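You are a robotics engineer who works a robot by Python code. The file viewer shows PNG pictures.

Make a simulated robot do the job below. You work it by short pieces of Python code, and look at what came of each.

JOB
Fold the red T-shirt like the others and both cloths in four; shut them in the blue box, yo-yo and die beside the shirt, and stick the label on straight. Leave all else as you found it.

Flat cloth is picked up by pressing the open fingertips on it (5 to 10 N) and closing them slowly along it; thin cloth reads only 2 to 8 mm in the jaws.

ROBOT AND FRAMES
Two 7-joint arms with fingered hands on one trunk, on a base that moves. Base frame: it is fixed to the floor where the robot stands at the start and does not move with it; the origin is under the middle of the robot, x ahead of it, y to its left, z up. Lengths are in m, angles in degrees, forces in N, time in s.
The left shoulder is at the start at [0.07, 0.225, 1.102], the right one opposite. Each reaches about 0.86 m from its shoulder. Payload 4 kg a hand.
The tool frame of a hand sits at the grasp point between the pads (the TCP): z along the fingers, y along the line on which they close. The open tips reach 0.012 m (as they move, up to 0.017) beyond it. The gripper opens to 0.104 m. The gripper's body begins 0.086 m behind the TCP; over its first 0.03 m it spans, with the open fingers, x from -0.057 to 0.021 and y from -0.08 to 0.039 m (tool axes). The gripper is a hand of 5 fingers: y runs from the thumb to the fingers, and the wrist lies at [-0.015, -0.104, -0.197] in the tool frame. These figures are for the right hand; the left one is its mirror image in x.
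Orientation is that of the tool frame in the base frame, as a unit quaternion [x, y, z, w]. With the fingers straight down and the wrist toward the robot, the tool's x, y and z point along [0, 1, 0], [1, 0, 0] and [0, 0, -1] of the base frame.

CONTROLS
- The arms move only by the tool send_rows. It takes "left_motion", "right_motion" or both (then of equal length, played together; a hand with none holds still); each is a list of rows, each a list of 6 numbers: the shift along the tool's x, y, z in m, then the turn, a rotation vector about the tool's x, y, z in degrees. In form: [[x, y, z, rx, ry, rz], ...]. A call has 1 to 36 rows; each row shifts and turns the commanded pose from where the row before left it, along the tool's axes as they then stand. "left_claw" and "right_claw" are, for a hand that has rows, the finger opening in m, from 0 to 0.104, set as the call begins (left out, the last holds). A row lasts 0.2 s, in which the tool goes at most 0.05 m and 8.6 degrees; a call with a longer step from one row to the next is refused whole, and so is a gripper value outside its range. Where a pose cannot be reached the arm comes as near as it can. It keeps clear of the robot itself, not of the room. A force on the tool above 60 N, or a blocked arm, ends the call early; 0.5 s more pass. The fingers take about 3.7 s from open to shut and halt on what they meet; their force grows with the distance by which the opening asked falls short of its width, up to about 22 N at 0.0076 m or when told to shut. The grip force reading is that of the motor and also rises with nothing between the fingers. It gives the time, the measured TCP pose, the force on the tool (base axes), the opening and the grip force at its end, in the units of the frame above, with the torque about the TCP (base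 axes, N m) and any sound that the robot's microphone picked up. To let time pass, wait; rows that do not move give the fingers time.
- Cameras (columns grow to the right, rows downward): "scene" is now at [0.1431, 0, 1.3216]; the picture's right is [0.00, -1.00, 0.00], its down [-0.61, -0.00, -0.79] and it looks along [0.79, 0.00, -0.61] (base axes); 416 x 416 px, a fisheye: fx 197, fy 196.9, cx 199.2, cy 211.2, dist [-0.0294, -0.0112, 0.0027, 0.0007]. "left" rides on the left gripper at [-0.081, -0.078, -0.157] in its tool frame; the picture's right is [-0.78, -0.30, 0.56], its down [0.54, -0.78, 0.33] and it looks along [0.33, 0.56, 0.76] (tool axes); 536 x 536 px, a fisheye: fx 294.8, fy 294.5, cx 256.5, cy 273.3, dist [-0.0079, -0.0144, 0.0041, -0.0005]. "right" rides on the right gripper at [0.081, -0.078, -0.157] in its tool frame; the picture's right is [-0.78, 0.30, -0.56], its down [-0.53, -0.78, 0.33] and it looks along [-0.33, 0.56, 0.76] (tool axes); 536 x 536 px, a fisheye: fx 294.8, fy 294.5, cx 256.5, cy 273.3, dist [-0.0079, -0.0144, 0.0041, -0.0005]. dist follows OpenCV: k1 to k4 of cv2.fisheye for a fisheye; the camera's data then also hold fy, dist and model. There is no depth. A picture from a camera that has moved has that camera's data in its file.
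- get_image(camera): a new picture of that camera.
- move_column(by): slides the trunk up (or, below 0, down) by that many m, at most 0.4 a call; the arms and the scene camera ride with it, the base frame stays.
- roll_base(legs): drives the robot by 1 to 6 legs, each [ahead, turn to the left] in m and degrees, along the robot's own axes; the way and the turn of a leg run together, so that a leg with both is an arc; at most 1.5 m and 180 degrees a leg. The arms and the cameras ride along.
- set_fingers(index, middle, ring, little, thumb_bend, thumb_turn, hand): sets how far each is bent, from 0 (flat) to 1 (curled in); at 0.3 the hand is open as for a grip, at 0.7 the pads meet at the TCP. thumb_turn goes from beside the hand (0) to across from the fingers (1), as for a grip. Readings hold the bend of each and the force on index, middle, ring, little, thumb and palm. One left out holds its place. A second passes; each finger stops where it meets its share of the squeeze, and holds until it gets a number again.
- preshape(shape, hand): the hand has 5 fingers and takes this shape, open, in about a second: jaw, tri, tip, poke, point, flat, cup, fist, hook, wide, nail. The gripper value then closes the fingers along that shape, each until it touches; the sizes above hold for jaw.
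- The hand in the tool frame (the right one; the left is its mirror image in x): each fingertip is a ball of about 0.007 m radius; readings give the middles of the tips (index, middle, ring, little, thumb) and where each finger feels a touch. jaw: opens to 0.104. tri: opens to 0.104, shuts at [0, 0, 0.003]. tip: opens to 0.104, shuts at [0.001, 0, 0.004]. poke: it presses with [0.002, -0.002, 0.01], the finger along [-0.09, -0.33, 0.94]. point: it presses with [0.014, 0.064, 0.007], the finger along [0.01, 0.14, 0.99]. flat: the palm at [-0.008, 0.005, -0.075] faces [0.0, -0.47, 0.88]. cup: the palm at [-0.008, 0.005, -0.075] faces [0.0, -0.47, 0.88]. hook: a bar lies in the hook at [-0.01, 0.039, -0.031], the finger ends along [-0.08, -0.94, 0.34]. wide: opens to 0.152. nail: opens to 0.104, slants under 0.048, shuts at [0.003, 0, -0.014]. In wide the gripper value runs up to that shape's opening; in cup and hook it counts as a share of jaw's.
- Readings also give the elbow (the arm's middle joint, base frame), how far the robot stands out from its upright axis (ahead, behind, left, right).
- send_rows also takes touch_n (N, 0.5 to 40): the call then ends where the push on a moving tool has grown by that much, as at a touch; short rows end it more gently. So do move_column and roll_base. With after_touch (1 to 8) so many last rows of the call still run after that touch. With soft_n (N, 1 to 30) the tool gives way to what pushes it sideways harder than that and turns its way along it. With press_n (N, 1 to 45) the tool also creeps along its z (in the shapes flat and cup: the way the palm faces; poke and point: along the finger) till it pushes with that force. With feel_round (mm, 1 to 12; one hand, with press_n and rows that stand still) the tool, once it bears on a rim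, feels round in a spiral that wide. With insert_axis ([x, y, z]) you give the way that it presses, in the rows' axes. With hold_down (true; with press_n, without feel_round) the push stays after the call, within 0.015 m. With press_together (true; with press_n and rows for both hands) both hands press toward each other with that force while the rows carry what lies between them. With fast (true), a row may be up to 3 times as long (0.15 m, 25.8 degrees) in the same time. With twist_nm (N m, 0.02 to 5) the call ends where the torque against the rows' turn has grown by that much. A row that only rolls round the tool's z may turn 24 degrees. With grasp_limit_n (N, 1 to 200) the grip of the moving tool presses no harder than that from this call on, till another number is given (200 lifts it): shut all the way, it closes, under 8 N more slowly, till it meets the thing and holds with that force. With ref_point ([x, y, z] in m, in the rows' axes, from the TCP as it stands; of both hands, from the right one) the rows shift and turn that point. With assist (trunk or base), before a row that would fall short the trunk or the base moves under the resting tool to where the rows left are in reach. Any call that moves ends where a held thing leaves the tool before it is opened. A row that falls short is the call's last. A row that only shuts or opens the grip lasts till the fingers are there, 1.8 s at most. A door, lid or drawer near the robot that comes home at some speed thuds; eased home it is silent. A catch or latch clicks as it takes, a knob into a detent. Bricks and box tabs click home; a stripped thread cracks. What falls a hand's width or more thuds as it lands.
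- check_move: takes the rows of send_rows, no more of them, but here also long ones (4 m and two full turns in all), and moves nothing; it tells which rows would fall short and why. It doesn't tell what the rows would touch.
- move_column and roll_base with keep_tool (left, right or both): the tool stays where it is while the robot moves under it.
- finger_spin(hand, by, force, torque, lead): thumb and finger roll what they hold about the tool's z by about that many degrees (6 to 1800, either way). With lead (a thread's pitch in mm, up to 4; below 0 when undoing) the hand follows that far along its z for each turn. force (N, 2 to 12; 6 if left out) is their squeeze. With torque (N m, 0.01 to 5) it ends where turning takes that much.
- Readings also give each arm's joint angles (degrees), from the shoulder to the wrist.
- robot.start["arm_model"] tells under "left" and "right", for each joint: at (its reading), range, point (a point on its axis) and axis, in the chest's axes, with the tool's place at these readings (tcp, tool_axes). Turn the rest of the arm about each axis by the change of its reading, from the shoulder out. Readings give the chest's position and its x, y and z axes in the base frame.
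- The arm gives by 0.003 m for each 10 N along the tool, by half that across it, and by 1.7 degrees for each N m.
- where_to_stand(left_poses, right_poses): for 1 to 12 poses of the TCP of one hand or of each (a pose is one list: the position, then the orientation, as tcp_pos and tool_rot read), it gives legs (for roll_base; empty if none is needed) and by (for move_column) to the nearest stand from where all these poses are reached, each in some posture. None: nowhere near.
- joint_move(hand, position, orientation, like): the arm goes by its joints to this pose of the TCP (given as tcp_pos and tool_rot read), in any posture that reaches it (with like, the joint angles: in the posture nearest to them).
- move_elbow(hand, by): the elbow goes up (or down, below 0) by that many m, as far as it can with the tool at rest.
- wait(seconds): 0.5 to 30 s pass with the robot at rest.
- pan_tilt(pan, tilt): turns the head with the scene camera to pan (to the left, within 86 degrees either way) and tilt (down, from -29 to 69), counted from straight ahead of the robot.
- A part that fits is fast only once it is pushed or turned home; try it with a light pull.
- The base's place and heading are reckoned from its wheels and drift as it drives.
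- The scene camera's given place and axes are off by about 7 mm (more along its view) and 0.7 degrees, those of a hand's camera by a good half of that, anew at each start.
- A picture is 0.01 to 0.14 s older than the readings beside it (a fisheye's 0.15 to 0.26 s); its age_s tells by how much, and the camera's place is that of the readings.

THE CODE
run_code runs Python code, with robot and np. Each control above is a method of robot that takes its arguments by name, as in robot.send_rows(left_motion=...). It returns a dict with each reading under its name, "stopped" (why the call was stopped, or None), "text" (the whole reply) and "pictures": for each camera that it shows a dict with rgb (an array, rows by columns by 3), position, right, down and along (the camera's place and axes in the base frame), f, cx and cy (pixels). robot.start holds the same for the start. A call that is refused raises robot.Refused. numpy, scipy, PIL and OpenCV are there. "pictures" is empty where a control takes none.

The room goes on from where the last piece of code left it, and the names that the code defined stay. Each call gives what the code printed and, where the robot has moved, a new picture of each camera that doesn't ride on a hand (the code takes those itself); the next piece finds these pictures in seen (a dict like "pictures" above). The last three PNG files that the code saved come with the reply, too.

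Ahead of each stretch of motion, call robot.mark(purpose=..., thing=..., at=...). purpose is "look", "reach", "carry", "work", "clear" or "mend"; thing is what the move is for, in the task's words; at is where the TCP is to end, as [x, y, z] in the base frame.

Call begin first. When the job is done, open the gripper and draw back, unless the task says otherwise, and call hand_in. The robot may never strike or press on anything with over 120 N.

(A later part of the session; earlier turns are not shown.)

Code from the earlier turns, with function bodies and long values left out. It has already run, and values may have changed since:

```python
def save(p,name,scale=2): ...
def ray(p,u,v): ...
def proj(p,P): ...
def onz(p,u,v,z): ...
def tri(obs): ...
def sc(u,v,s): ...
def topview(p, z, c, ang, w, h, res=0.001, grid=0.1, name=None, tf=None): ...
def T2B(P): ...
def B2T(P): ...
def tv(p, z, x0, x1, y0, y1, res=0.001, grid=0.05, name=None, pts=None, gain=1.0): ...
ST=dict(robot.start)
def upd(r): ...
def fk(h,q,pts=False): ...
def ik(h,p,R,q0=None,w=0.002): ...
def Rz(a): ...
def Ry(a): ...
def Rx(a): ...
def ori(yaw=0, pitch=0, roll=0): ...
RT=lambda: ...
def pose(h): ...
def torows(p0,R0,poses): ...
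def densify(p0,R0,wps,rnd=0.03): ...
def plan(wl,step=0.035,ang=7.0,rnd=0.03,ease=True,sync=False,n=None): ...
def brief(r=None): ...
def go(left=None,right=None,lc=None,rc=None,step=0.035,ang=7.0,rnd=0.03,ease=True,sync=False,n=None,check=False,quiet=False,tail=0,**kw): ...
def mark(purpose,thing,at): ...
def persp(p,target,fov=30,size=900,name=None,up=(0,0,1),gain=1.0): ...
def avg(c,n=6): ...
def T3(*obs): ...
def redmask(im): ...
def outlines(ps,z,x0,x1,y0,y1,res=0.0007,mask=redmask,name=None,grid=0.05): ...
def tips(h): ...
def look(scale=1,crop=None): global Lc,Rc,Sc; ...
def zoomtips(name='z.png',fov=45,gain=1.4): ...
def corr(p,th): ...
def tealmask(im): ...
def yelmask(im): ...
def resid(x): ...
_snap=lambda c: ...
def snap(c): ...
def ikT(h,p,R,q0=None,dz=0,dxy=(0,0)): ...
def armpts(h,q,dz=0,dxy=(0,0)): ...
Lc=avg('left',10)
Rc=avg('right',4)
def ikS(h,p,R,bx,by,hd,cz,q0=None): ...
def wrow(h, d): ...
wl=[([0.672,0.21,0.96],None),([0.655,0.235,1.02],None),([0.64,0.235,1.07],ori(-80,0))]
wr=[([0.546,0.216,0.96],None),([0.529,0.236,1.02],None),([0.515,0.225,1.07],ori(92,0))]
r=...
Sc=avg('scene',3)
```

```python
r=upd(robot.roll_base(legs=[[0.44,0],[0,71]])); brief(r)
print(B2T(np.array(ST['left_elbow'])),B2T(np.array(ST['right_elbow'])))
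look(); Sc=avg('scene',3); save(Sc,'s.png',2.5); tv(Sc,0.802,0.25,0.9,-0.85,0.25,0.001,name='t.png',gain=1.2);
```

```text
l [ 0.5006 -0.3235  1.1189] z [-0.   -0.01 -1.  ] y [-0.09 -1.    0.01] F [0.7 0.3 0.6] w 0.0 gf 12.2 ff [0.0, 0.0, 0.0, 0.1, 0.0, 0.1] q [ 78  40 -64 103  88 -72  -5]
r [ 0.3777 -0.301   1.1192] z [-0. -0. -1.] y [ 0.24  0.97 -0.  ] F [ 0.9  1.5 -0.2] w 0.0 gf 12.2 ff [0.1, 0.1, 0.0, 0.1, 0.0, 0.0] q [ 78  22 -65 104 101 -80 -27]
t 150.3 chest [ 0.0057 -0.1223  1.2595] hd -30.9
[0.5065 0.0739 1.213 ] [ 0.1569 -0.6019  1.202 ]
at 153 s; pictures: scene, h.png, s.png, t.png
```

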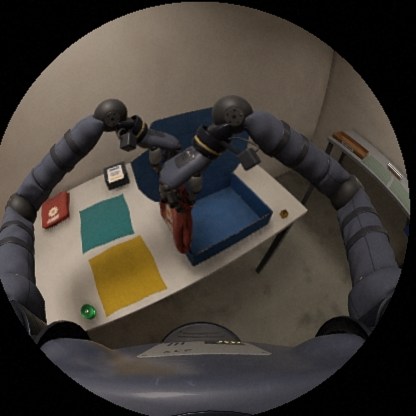

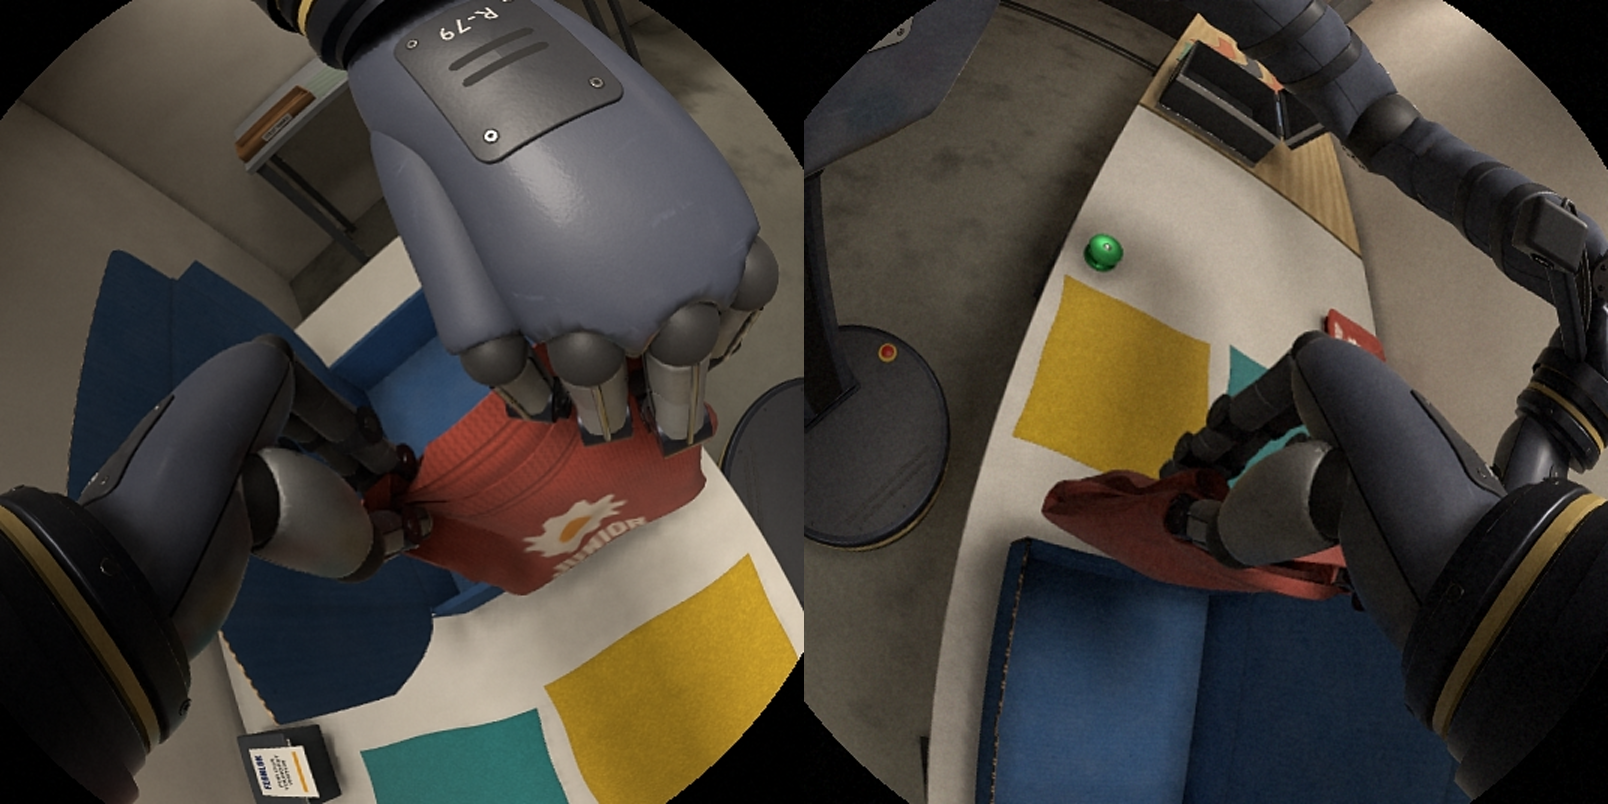

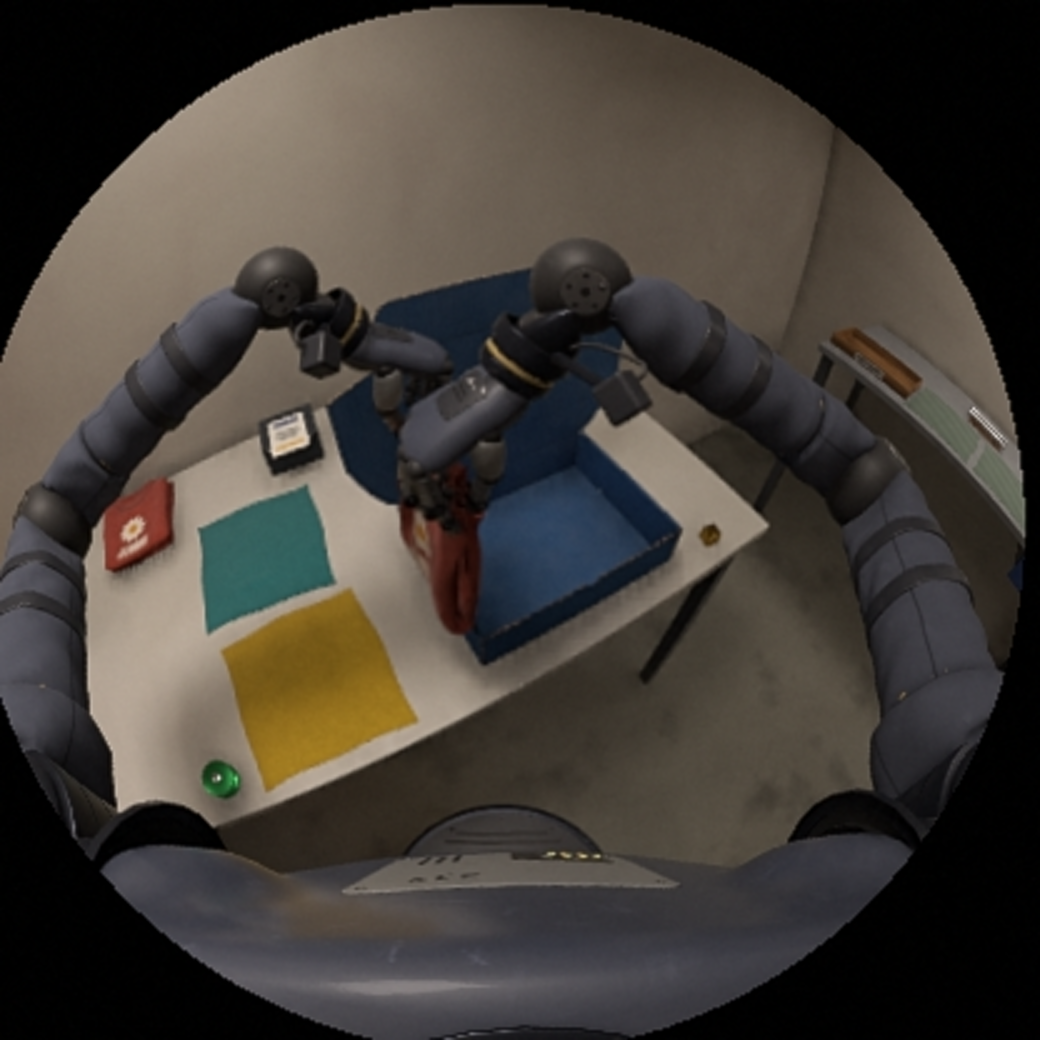

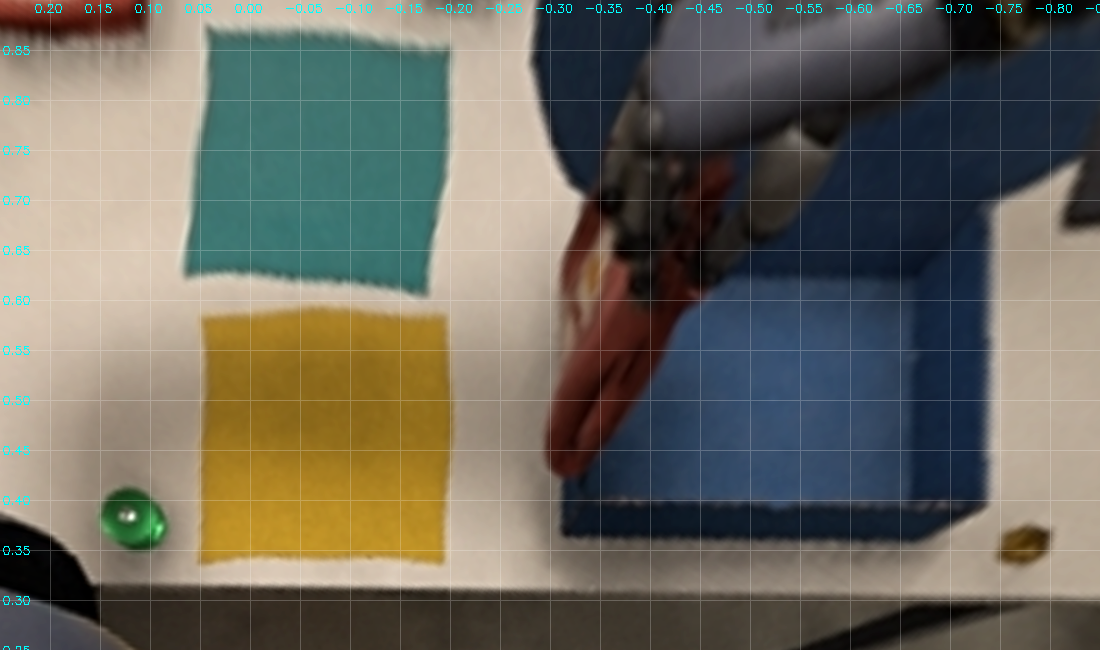

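```python
r=upd(robot.roll_base(legs=[[0.06,0]])); brief(r)
wl=[([0.545,-0.368,1.07],ori(-86,0)),([0.545,-0.368,0.985],ori(-86,0))]
wr=[([0.418,-0.366,1.07],ori(86,0)),([0.418,-0.366,0.985],ori(86,0))]
wl2=[([0.545,-0.40,0.945],None),([0.545,-0.46,0.89],None),([0.545,-0.508,0.832],None)]
wr2=[([0.418,-0.398,0.945],None),([0.418,-0.457,0.89],None),([0.418,-0.503,0.833],None)]
r=go(left=wl+wl2,right=wr+wr2,check=True,step=0.022,sync=True)
if 'every row' in r['text']:
    go(left=wl,right=wr,step=0.022,sync=True)
    look(); Sc=avg('scene',3); persp(Sc,[0.5,-0.42,0.9],50,900,'p.png',gain=1.5)
    print(B2T(np.array(ST['left_elbow'])),B2T(np.array(ST['right_elbow'])))
```

```text
l [ 0.5564 -0.3563  1.1157] z [-0.01 -0.   -1.  ] y [-0.09 -1.    0.  ] F [ 0.2 -1.3 -0.7] w 0.0 gf 12.0 ff [0.0, 0.0, 0.0, 0.0, 0.0, 0.0] q [ 78  40 -64 102  88 -72  -5]
r [ 0.4336 -0.3339  1.1167] z [-0.01 -0.   -1.  ] y [ 0.24  0.97 -0.  ] F [ 0.6  1.2 -0.1] w 0.0 gf 12.1 ff [0.0, 0.0, 0.0, 0.1, 0.0, 0.0] q [ 78  22 -65 104 101 -80 -28]
t 154.3 chest [ 0.0615 -0.1549  1.2594] hd -31.0
18 rows: every row is in reach
left fingertips at the last pose, as now bent (base frame): [[0.737, 0.004, 0.831], [0.751, 0.019, 0.83], [0.759, 0.032, 0.835], [0.771, 0.043, 0.848], [0.731, 0.022, 0.832]]
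right fingertips at the last pose, as now bent (base frame): [[0.638, -0.071, 0.831], [0.65, -0.06, 0.832], [0.668, -0.054, 0.836], [0.677, -0.044, 0.848], [0.654, -0.08, 0.833]]
 > left joints allow a turn about the tool's z of: [170.0, -90.0]
 > right joints allow a turn about the tool's z of: [120.0, -90.0]
l [ 0.5408 -0.3657  0.9881] z [ 0. -0. -1.] y [ 0.07 -1.    0.  ] F [ 0.1 -0.9  2.3] w 0.0 gf 11.7 ff [0.0, 0.0, 0.0, 0.0, 0.0, 0.1] q [ 65  40 -71 106  68 -60   7]
r [ 0.4138 -0.3631  0.9869] z [ 0.01 -0.   -1.  ] y [ 0.07  1.   -0.  ] F [1.  1.1 0.2] w 0.0 gf 11.6 ff [0.1, 0.0, 0.0, 0.0, 0.0, 0.0] q [ 63  27 -70 102  95 -76 -49]
t 157.7 chest [ 0.0565 -0.1521  1.2595] hd -31.0
[0.5423 0.0491 1.153 ] [ 0.1646 -0.6372  1.131 ]
at 160 s; pictures: scene, h.png, p.png
```

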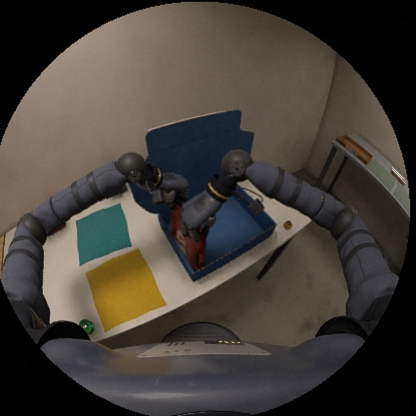

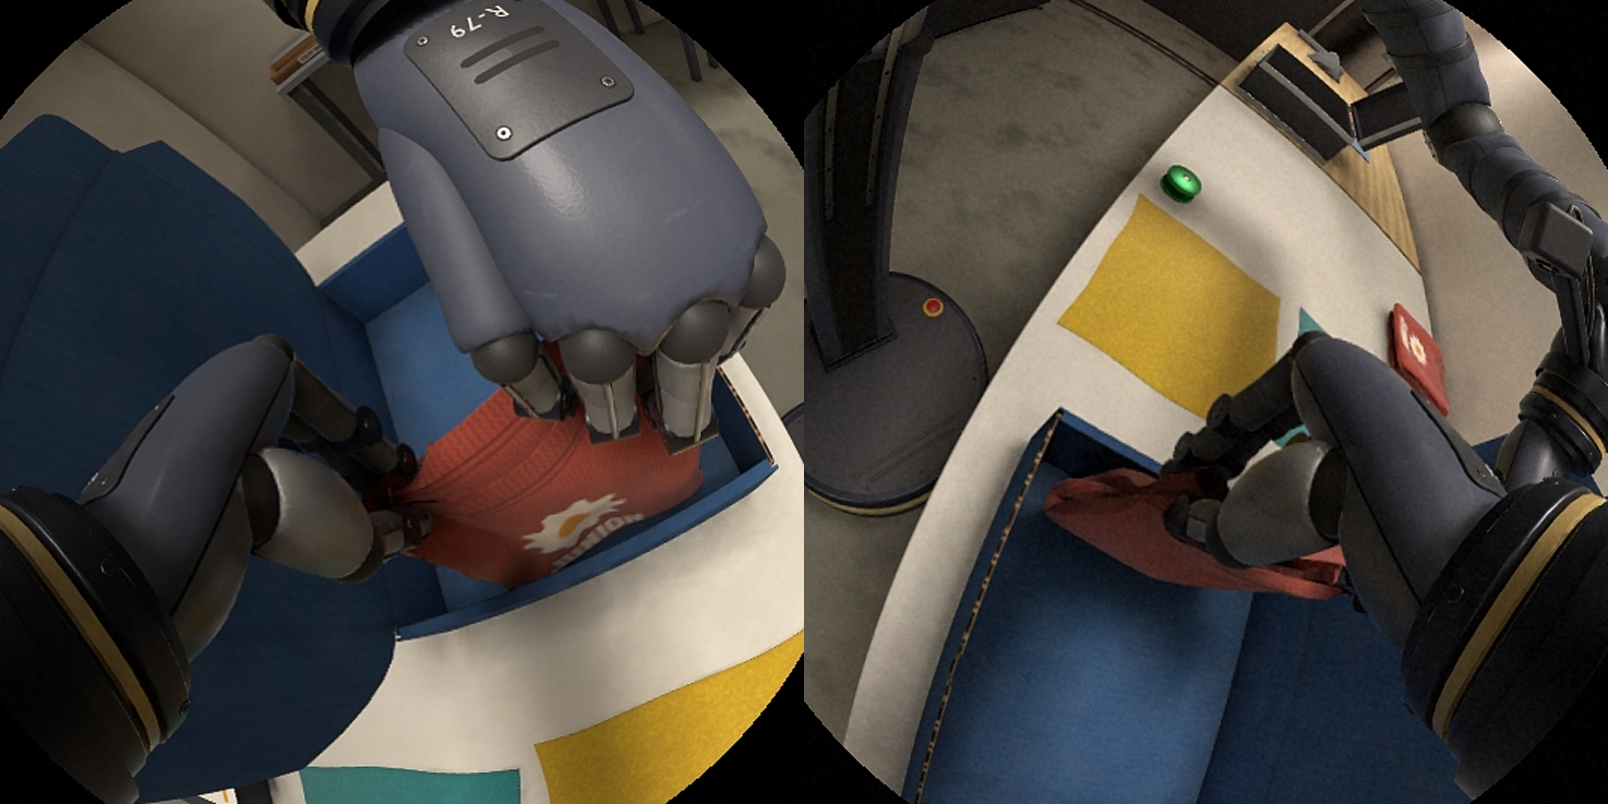

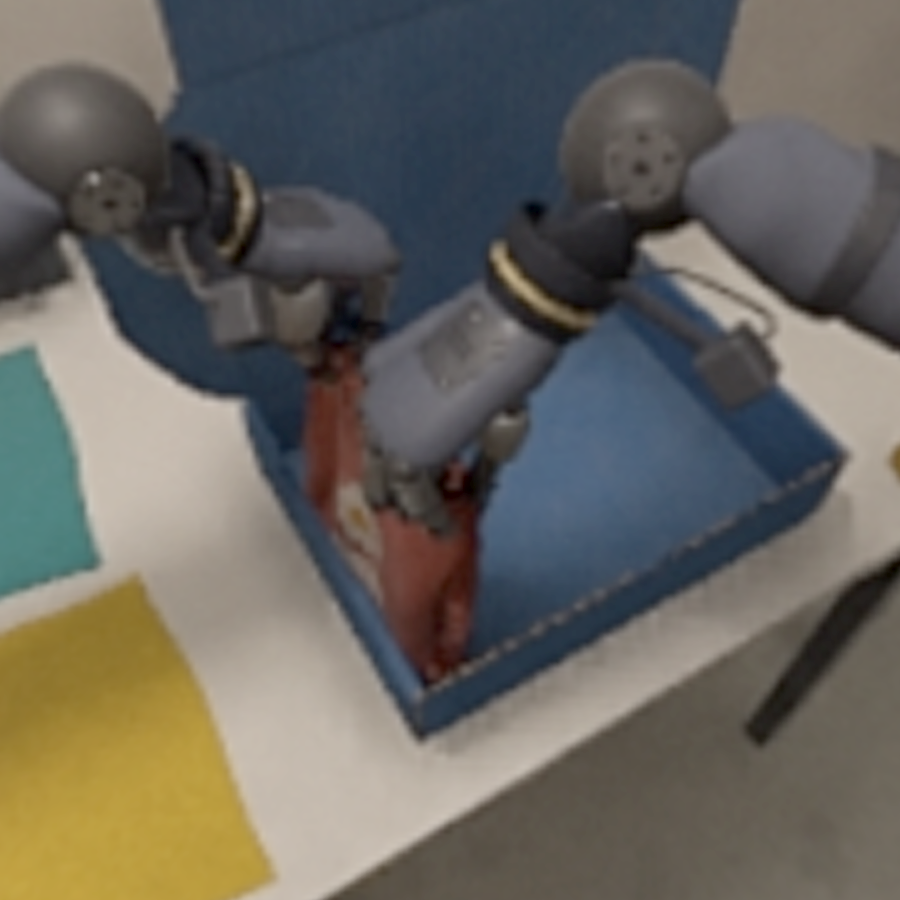

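```python
mark('carry','red T-shirt',[0.545,-0.508,0.832])
wl=[([0.545,-0.372,0.968],ori(-86,0)),([0.545,-0.405,0.938],None),([0.545,-0.462,0.885],None),([0.545,-0.508,0.832],None)]
wr=[([0.417,-0.369,0.968],ori(86,0)),([0.417,-0.402,0.938],None),([0.417,-0.458,0.885],None),([0.417,-0.503,0.833],None)]
go(left=wl,right=wr,step=0.018,sync=True)
look(); Sc=avg('scene',3); tv(Sc,0.825,0.3,0.7,-0.72,-0.25,0.0005,name='t.png',gain=1.5);
```

```text
> left joints allow a turn about the tool's z of: [40.0, -90.0]
 > right joints allow a turn about the tool's z of: [190.0, -90.0]
l [ 0.5462 -0.508   0.8324] z [ 0. -0. -1.] y [ 0.07 -1.    0.  ] F [-0.6  0.5  2.2] w 0.0 gf 12.4 ff [0.0, 0.0, 0.0, 0.0, 0.0, 0.0] q [ 58  10 -77  62  62 -44  -6]
r [ 0.4168 -0.5027  0.8336] z [ 0.  0. -1.] y [0.06 1.   0.  ] F [1.3 1.1 0.9] w 0.0 gf 11.9 ff [0.1, 0.0, 0.0, 0.0, 0.1, 0.0] q [ 53  32 -70  75  98 -75 -86]
t 163.2 chest [ 0.0563 -0.1519  1.2603] hd -31.0
at 166 s; pictures: scene, h.png, t.png
```

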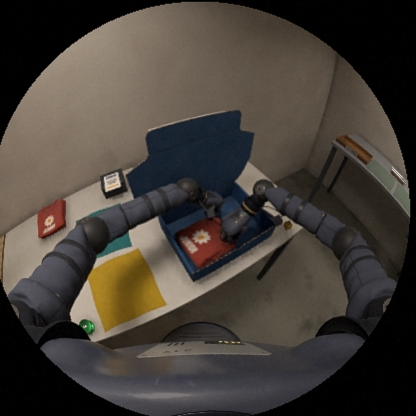

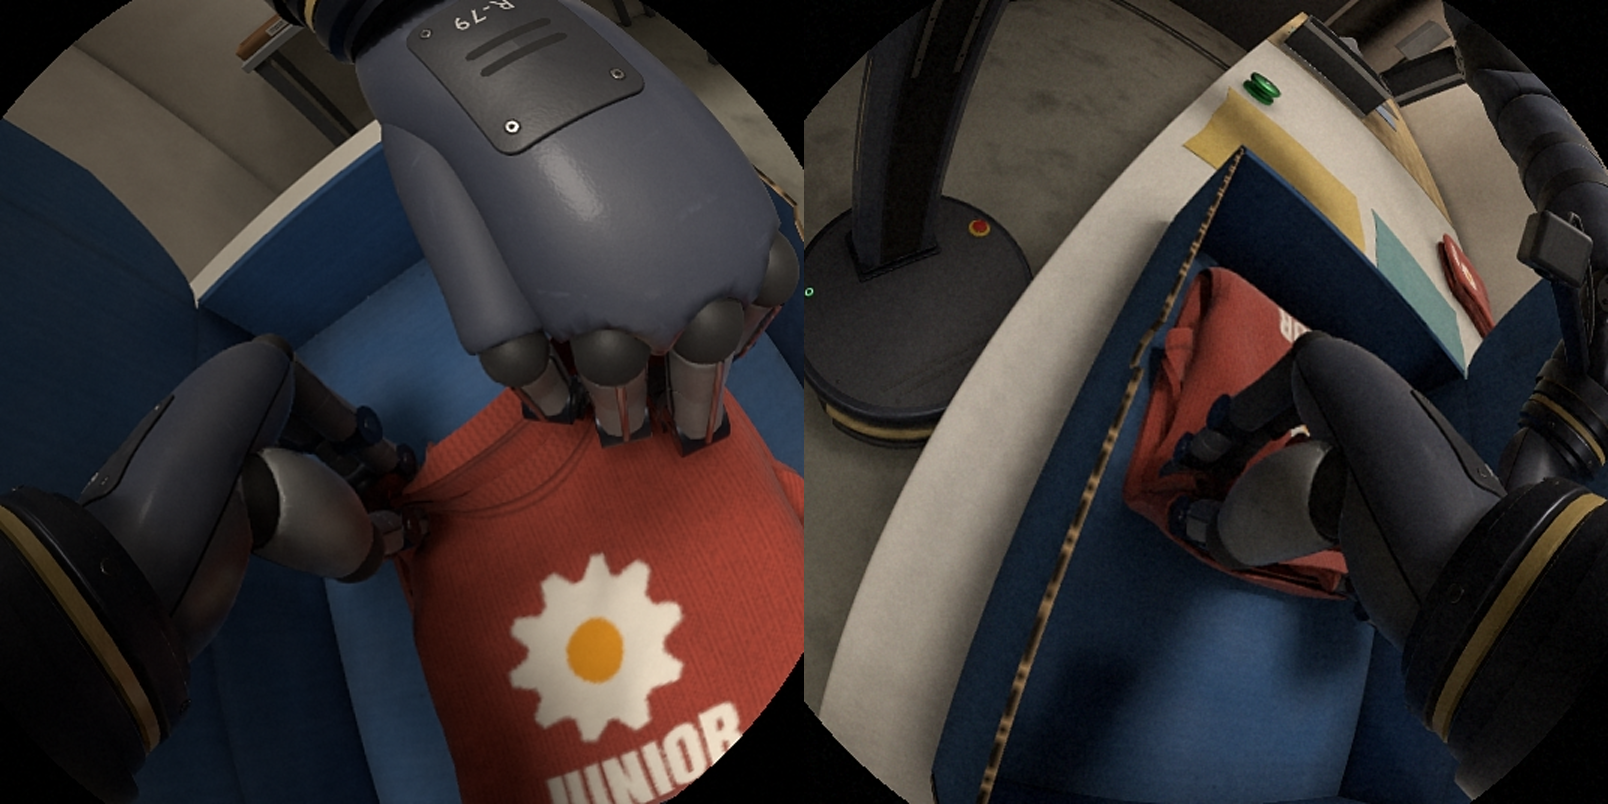

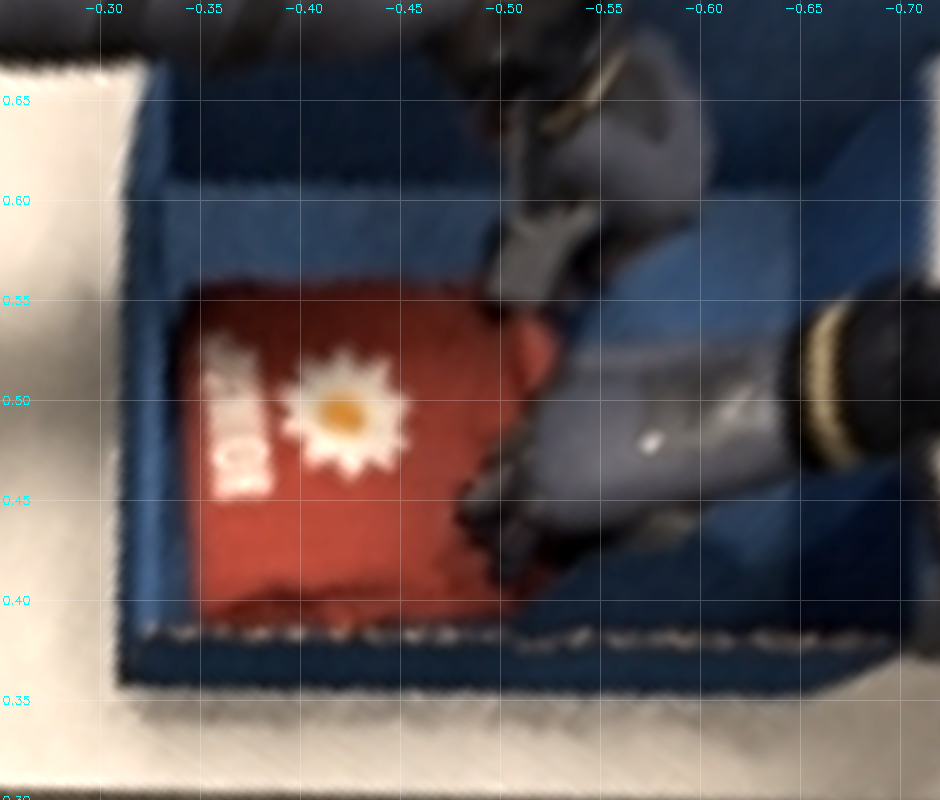

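```python
mark('clear','red T-shirt',[0.53,-0.52,0.95])
go(left=[([0.547,-0.518,0.827],None),([0.547,-0.533,0.828],None)],right=[([0.417,-0.513,0.828],None),([0.417,-0.528,0.829],None)],n=9,lc=0.045,rc=0.045,quiet=True,rnd=0.004)
go(left=[([0.546,-0.54,0.86],None),([0.53,-0.50,0.96],ori(-75))],right=[([0.417,-0.535,0.86],None),([0.40,-0.53,0.96],ori(70))],step=0.022,sync=True)
look(); Sc=avg('scene',3); tv(Sc,0.825,0.3,0.7,-0.72,-0.25,0.0005,name='t.png',gain=1.5);
```

```text
> left joints allow a turn about the tool's z of: [80.0, -120.0]
 > right joints allow a turn about the tool's z of: [190.0, -120.0]
l [ 0.5294 -0.4996  0.9594] z [-0.  0. -1.] y [ 0.26 -0.96 -0.  ] F [ 0.7 -1.3  0. ] w 0.0449 gf 0.1 ff [0.1, 0.1, 0.0, 0.1, 0.0, 0.0] q [ 67  16 -76  84  53 -60  24]
r [ 0.3997 -0.531   0.9602] z [-0. -0. -1.] y [ 0.35  0.94 -0.  ] F [-0.2  0.3 -0.1] w 0.0455 gf 0.1 ff [0.0, 0.0, 0.0, 0.0, 0.0, 0.0] q [ 60  46 -65  94 101 -74 -61]
t 171.3 chest [ 0.0564 -0.1522  1.2594] hd -31.0
at 171 s; pictures: scene, h.png, t.png
```

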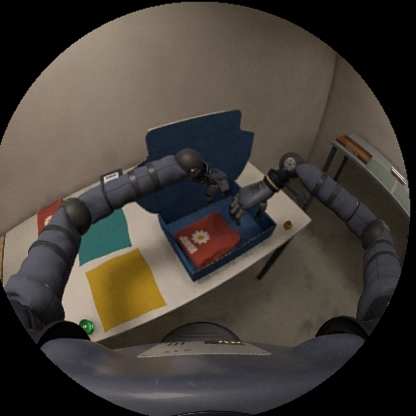

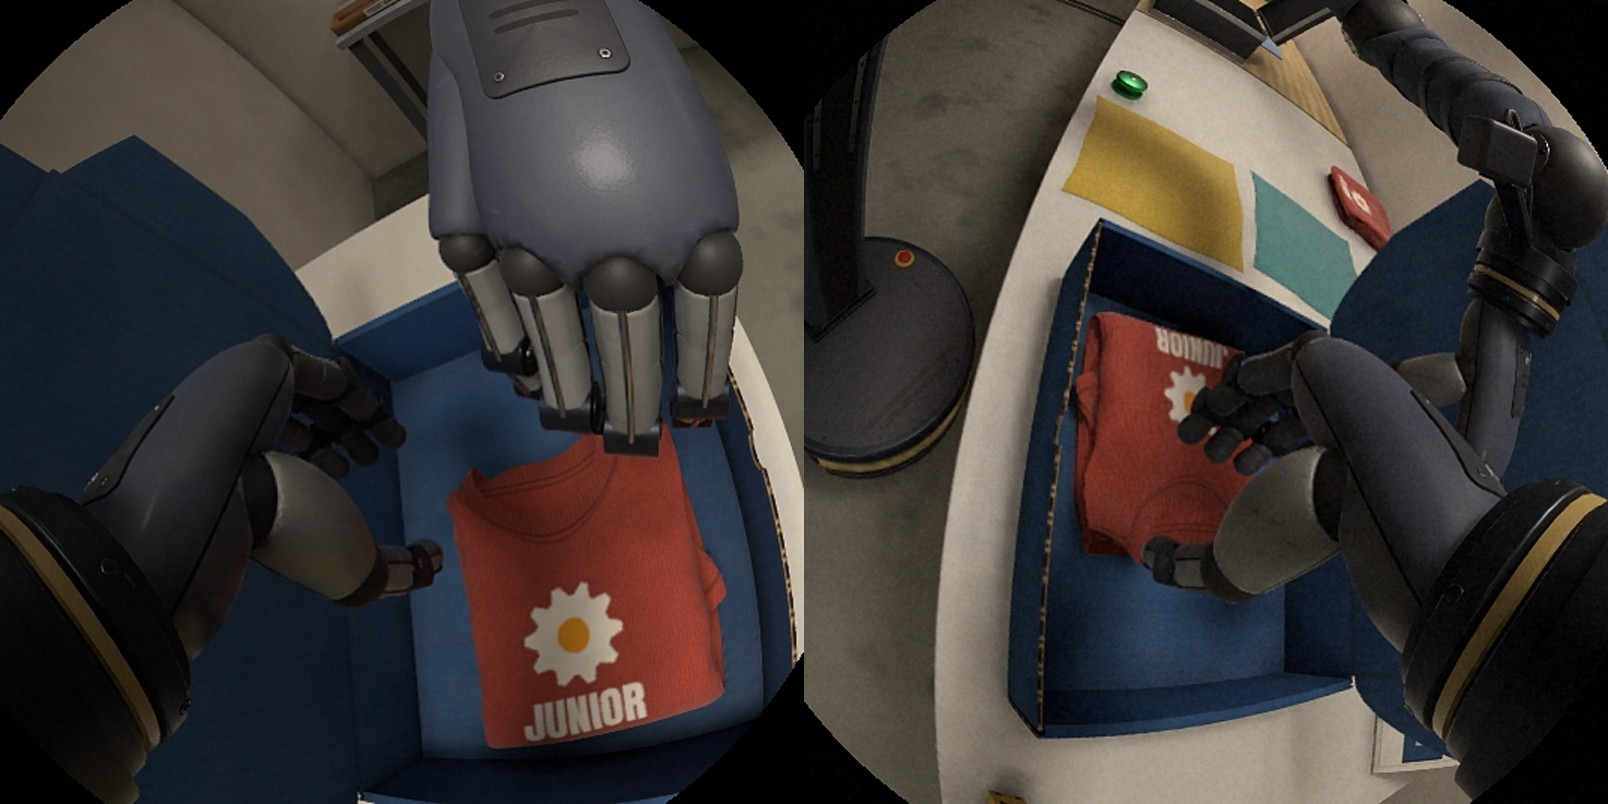

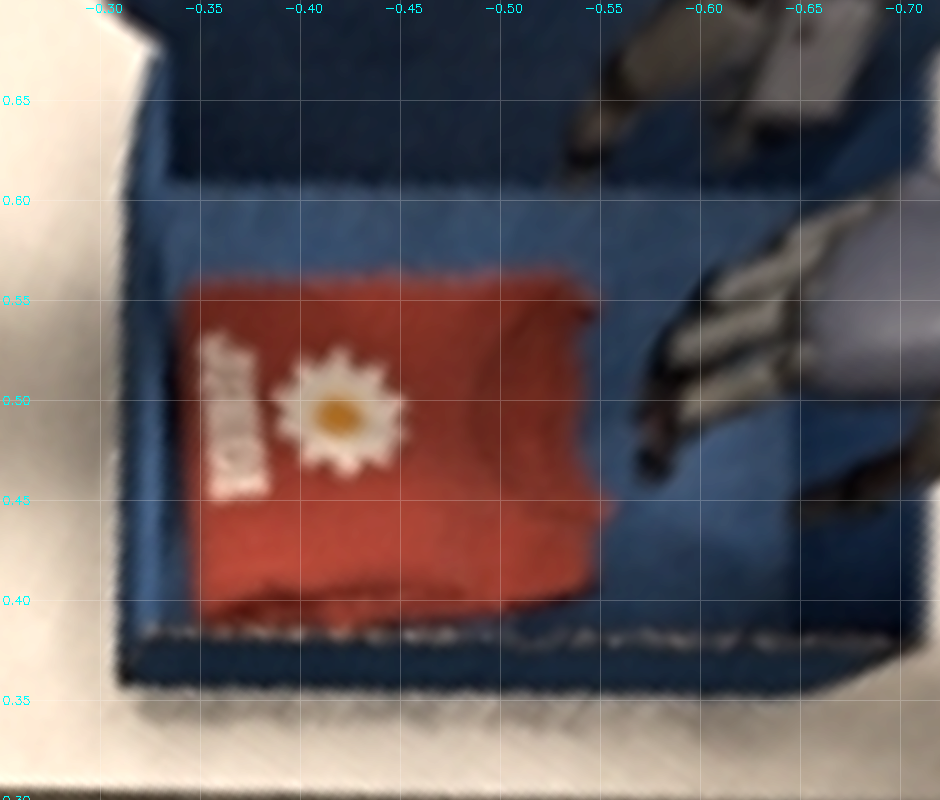

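```python
for bx,by,hd,cz in[(0.056,-0.152,5,1.26),(0.056,-0.152,5,1.31)]:
    print(bx,by,hd,cz)
    for h,p,R in[('left',[0.36,0.028,0.813],ori(-40)),('left',[0.36,0.028,0.90],ori(-40)),('left',[0.46,0.02,0.90],Ry(15)@ori(-40)),('left',[0.555,0.02,0.83],Ry(30)@ori(-40)),
                 ('right',[0.36,-0.17,0.813],ori(40)),('right',[0.36,-0.17,0.90],ori(40)),('right',[0.46,-0.165,0.90],Ry(15)@ori(40)),('right',[0.555,-0.165,0.83],Ry(30)@ori(40)),('right',[0.555,-0.165,0.83],Ry(20)@ori(25)),
                 ('left',[0.57,0.02,0.815],ori(-85)),('left',[0.57,-0.165,0.83],ori(-85,-30)),('right',[0.47,0.02,0.815],ori(90)),('right',[0.47,-0.165,0.83],ori(90,30))]:
        print('  ',h,p,ikS(h,p,R,bx,by,hd,cz))
tv(Sc,0.802,0.28,0.92,-0.33,0.2,0.0006,name='t.png',gain=1.1);
```

```text
0.056 -0.152 5 1.26
   left [0.36, 0.028, 0.813] [  9  60 -58 129  21 -45  25] e=0.000 a=0 elbow [0.12 0.36 1.08] wrist [0.29 0.11 1.01]
   left [0.36, 0.028, 0.9] [ 19  66 -57 142  31 -54  29] e=0.000 a=0 elbow [0.14 0.38 1.12] wrist [0.29 0.11 1.1 ]
   left [0.46, 0.02, 0.9] [ 50  53 -71 117  65 -61  18] e=0.000 a=0 elbow [0.25 0.34 1.13] wrist [0.44 0.1  1.11]
   left [0.555, 0.02, 0.83] [ 55  32 -73  74  83 -68  -5] e=0.000 a=0 elbow [0.33 0.26 1.1 ] wrist [0.59 0.1  1.04]
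   right [0.36, -0.17, 0.813] [  5  35 -62 129   0 -68  36] e=0.000 a=0 elbow [ 0.2  -0.54  0.98] wrist [ 0.29 -0.25  1.01]
   right [0.36, -0.17, 0.9] [ 29  39 -75 142  10 -83  51] e=0.000 a=0 elbow [ 0.29 -0.55  1.03] wrist [ 0.29 -0.25  1.1 ]
   right [0.46, -0.165, 0.9] [ 55  40 -79 120  49 -67  47] e=0.000 a=0 elbow [ 0.38 -0.55  1.11] wrist [ 0.44 -0.24  1.11]
   right [0.555, -0.165, 0.83] [ 54  28 -74  80  74 -64  17] e=0.000 a=0 elbow [ 0.4  -0.48  1.09] wrist [ 0.59 -0.24  1.04]
   right [0.555, -0.165, 0.83] [ 53  30 -77  92  51 -65  45] e=0.000 a=0 elbow [ 0.4  -0.5   1.09] wrist [ 0.54 -0.22  1.05]
   left [0.57, 0.02, 0.815] [ 45  33 -60  75  88 -64 -66] e=0.000 a=0 elbow [0.3  0.26 1.07] wrist [0.58 0.13 1.01]
   left [0.57, -0.165, 0.83] [ 64  -2 -87  58  69 -73 -29] e=0.000 a=0 elbow [0.4  0.07 1.12] wrist [ 0.59 -0.17  1.05]
   right [0.47, 0.02, 0.815] [ 47   9 -78  82  59 -53 -19] e=0.000 a=0 elbow [ 0.39 -0.38  1.04] wrist [ 0.48 -0.08  1.01]
   right [0.47, -0.165, 0.83] [ 10  30 -31  95  95 -58 -77] e=0.000 a=0 elbow [ 0.22 -0.52  0.98] wrist [ 0.48 -0.35  0.95]
0.056 -0.152 5 1.31
   left [0.36, 0.028, 0.813] [  6  55 -59 120  18 -39  24] e=0.000 a=0 elbow [0.11 0.34 1.11] wrist [0.29 0.11 1.01]
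   left [0.36, 0.028, 0.9] [ 12  62 -57 135  25 -49  27] e=0.000 a=0 elbow [0.13 0.37 1.15] wrist [0.29 0.11 1.1 ]
   left [0.46, 0.02, 0.9] [ 41  50 -68 112  60 -59  14] e=0.000 a=0 elbow [0.24 0.33 1.14] wrist [0.44 0.1  1.11]
   left [0.555, 0.02, 0.83] [ 50  28 -70  66  80 -65 -10] e=0.000 a=0 elbow [0.33 0.24 1.12] wrist [0.59 0.1  1.04]
   right [0.36, -0.17, 0.813] [  3  35 -62 120  -3 -59  37] e=0.000 a=0 elbow [ 0.18 -0.54  1.03] wrist [ 0.29 -0.25  1.01]
   right [0.36, -0.17, 0.9] [ 10  36 -63 135   3 -75  38] e=0.000 a=0 elbow [ 0.22 -0.55  1.04] wrist [ 0.29 -0.25  1.1 ]
   right [0.46, -0.165, 0.9] [ 44  38 -75 114  43 -65  41] e=0.000 a=0 elbow [ 0.35 -0.54  1.12] wrist [ 0.44 -0.24  1.11]
   right [0.555, -0.165, 0.83] [ 48  24 -71  73  70 -61  11] e=0.000 a=0 elbow [ 0.39 -0.47  1.11] wrist [ 0.59 -0.24  1.04]
   right [0.555, -0.165, 0.83] [ 46  27 -73  86  46 -62  40] e=0.000 a=0 elbow [ 0.38 -0.48  1.1 ] wrist [ 0.54 -0.22  1.05]
   left [0.57, 0.02, 0.815] [ 41  28 -57  66  86 -62 -73] e=0.000 a=0 elbow [0.3  0.24 1.09] wrist [0.58 0.13 1.01]
   left [0.57, -0.165, 0.83] [ 58  -5 -85  49  64 -70 -34] e=0.000 a=0 elbow [0.39 0.05 1.14] wrist [ 0.59 -0.17  1.05]
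   right [0.47, 0.02, 0.815] [ 42   6 -77  74  58 -48 -27] e=0.000 a=0 elbow [ 0.37 -0.37  1.07] wrist [ 0.48 -0.08  1.01]
   right [0.47, -0.165, 0.83] [  9  26 -30  86  95 -59 -87] e=0.000 a=0 elbow [ 0.22 -0.5   1.01] wrist [ 0.48 -0.35  0.95]
at 171 s; pictures: t.png
```

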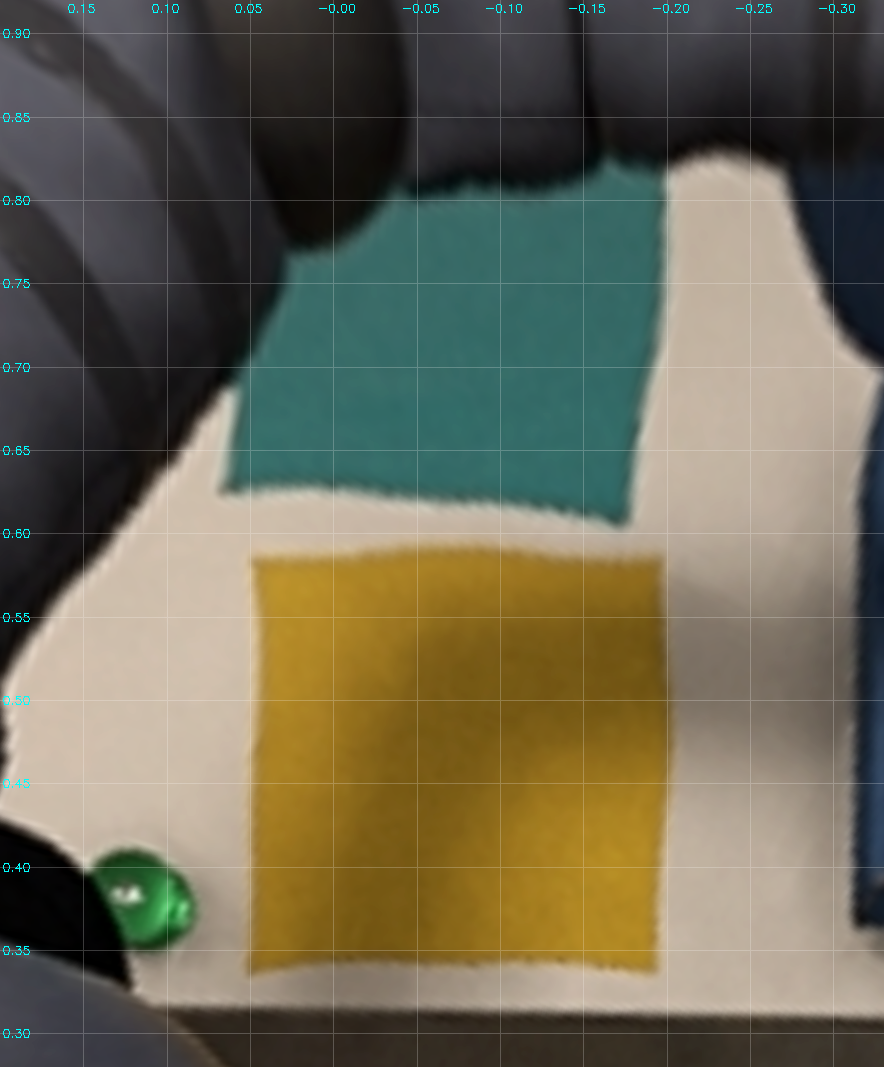

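```python
def preturn(p,R,dh):
    c=B2T(np.array(ST['chest position'])); c[2]=0; M=Rz(-dh)
    return (c+M@(np.array(p,float)-c), M@R)
mark('reach','yellow cloth',[0.365,0.026,0.813])
upd(robot.move_column(by=0.05))
pl=preturn([0.385,0.026,0.94],ori(-35),36); pr=preturn([0.385,-0.172,0.94],ori(25),36)
print(pl[0],pr[0])
wl=[([0.47,-0.36,0.99],None),pl]; wr=[([0.36,-0.50,0.99],ori(45)),pr]
r=go(left=wl,right=wr,check=True,rnd=0.08,ang=8)
if 'every row' in r['text']:
    go(left=wl,right=wr,rnd=0.08,ang=8,lc=0.034,rc=0.034)
    r=upd(robot.roll_base(legs=[[0,36]])); brief(r)
    look(); Sc=avg('scene',3)
    def anymask(im): return yelmask(im)|tealmask(im)
    outlines([Sc,Lc,Rc],0.801,0.28,0.92,-0.33,0.2,0.0006,mask=anymask,name='t.png')
```

```text
[ 0.4271 -0.2011  0.94  ] [ 0.3108 -0.3613  0.94  ]
13 rows: every row is in reach
left fingertips at the last pose, as now bent (base frame): [[0.47, 0.134, 0.937], [0.479, 0.149, 0.937], [0.486, 0.163, 0.941], [0.495, 0.176, 0.953], [0.419, 0.167, 0.938]]
right fingertips at the last pose, as now bent (base frame): [[0.497, -0.023, 0.937], [0.506, -0.037, 0.937], [0.515, -0.051, 0.941], [0.524, -0.062, 0.953], [0.449, -0.061, 0.938]]
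 > left joints allow a turn about the tool's z of: [260.0, -60.0]
 > right joints allow a turn about the tool's z of: [60.0, -270.0]
l [ 0.4276 -0.2012  0.9404] z [-0.  0. -1.] y [ 0.32 -0.95 -0.  ] F [0.7 0.3 0. ] w 0.0345 gf 0.1 ff [0.0, 0.0, 0.0, 0.1, 0.0, 0.1] q [ 40  65 -79 138  26 -53  44]
r [ 0.3107 -0.3615  0.9404] z [ 0.  0. -1.] y [ 0.98 -0.19  0.  ] F [ 0.2 -0.6 -1. ] w 0.0342 gf 0.1 ff [0.0, 0.1, 0.0, 0.0, 0.1, 0.0] q [ 26  35 -73 138   4 -90  61]
t 176.2 chest [ 0.0565 -0.1521  1.3092] hd -31.0
l [0.3839 0.0293 0.9405] z [-0. -0. -1.] y [ 0.82 -0.57 -0.  ] F [1.2 0.7 0.4] w 0.0345 gf 0.0 ff [0.0, 0.1, 0.0, 0.0, 0.0, 0.0] q [ 40  65 -79 138  26 -53  44]
r [ 0.3856 -0.1696  0.9403] z [ 0.  0. -1.] y [0.9  0.43 0.  ] F [ 0.1  0.3 -0.7] w 0.0342 gf 0.1 ff [0.0, 0.1, 0.0, 0.0, 0.1, 0.0] q [ 26  35 -73 138   4 -90  61]
t 178.7 chest [ 0.0564 -0.1515  1.3092] hd 5.4
at 179 s; pictures: scene, h.png, t.png
```

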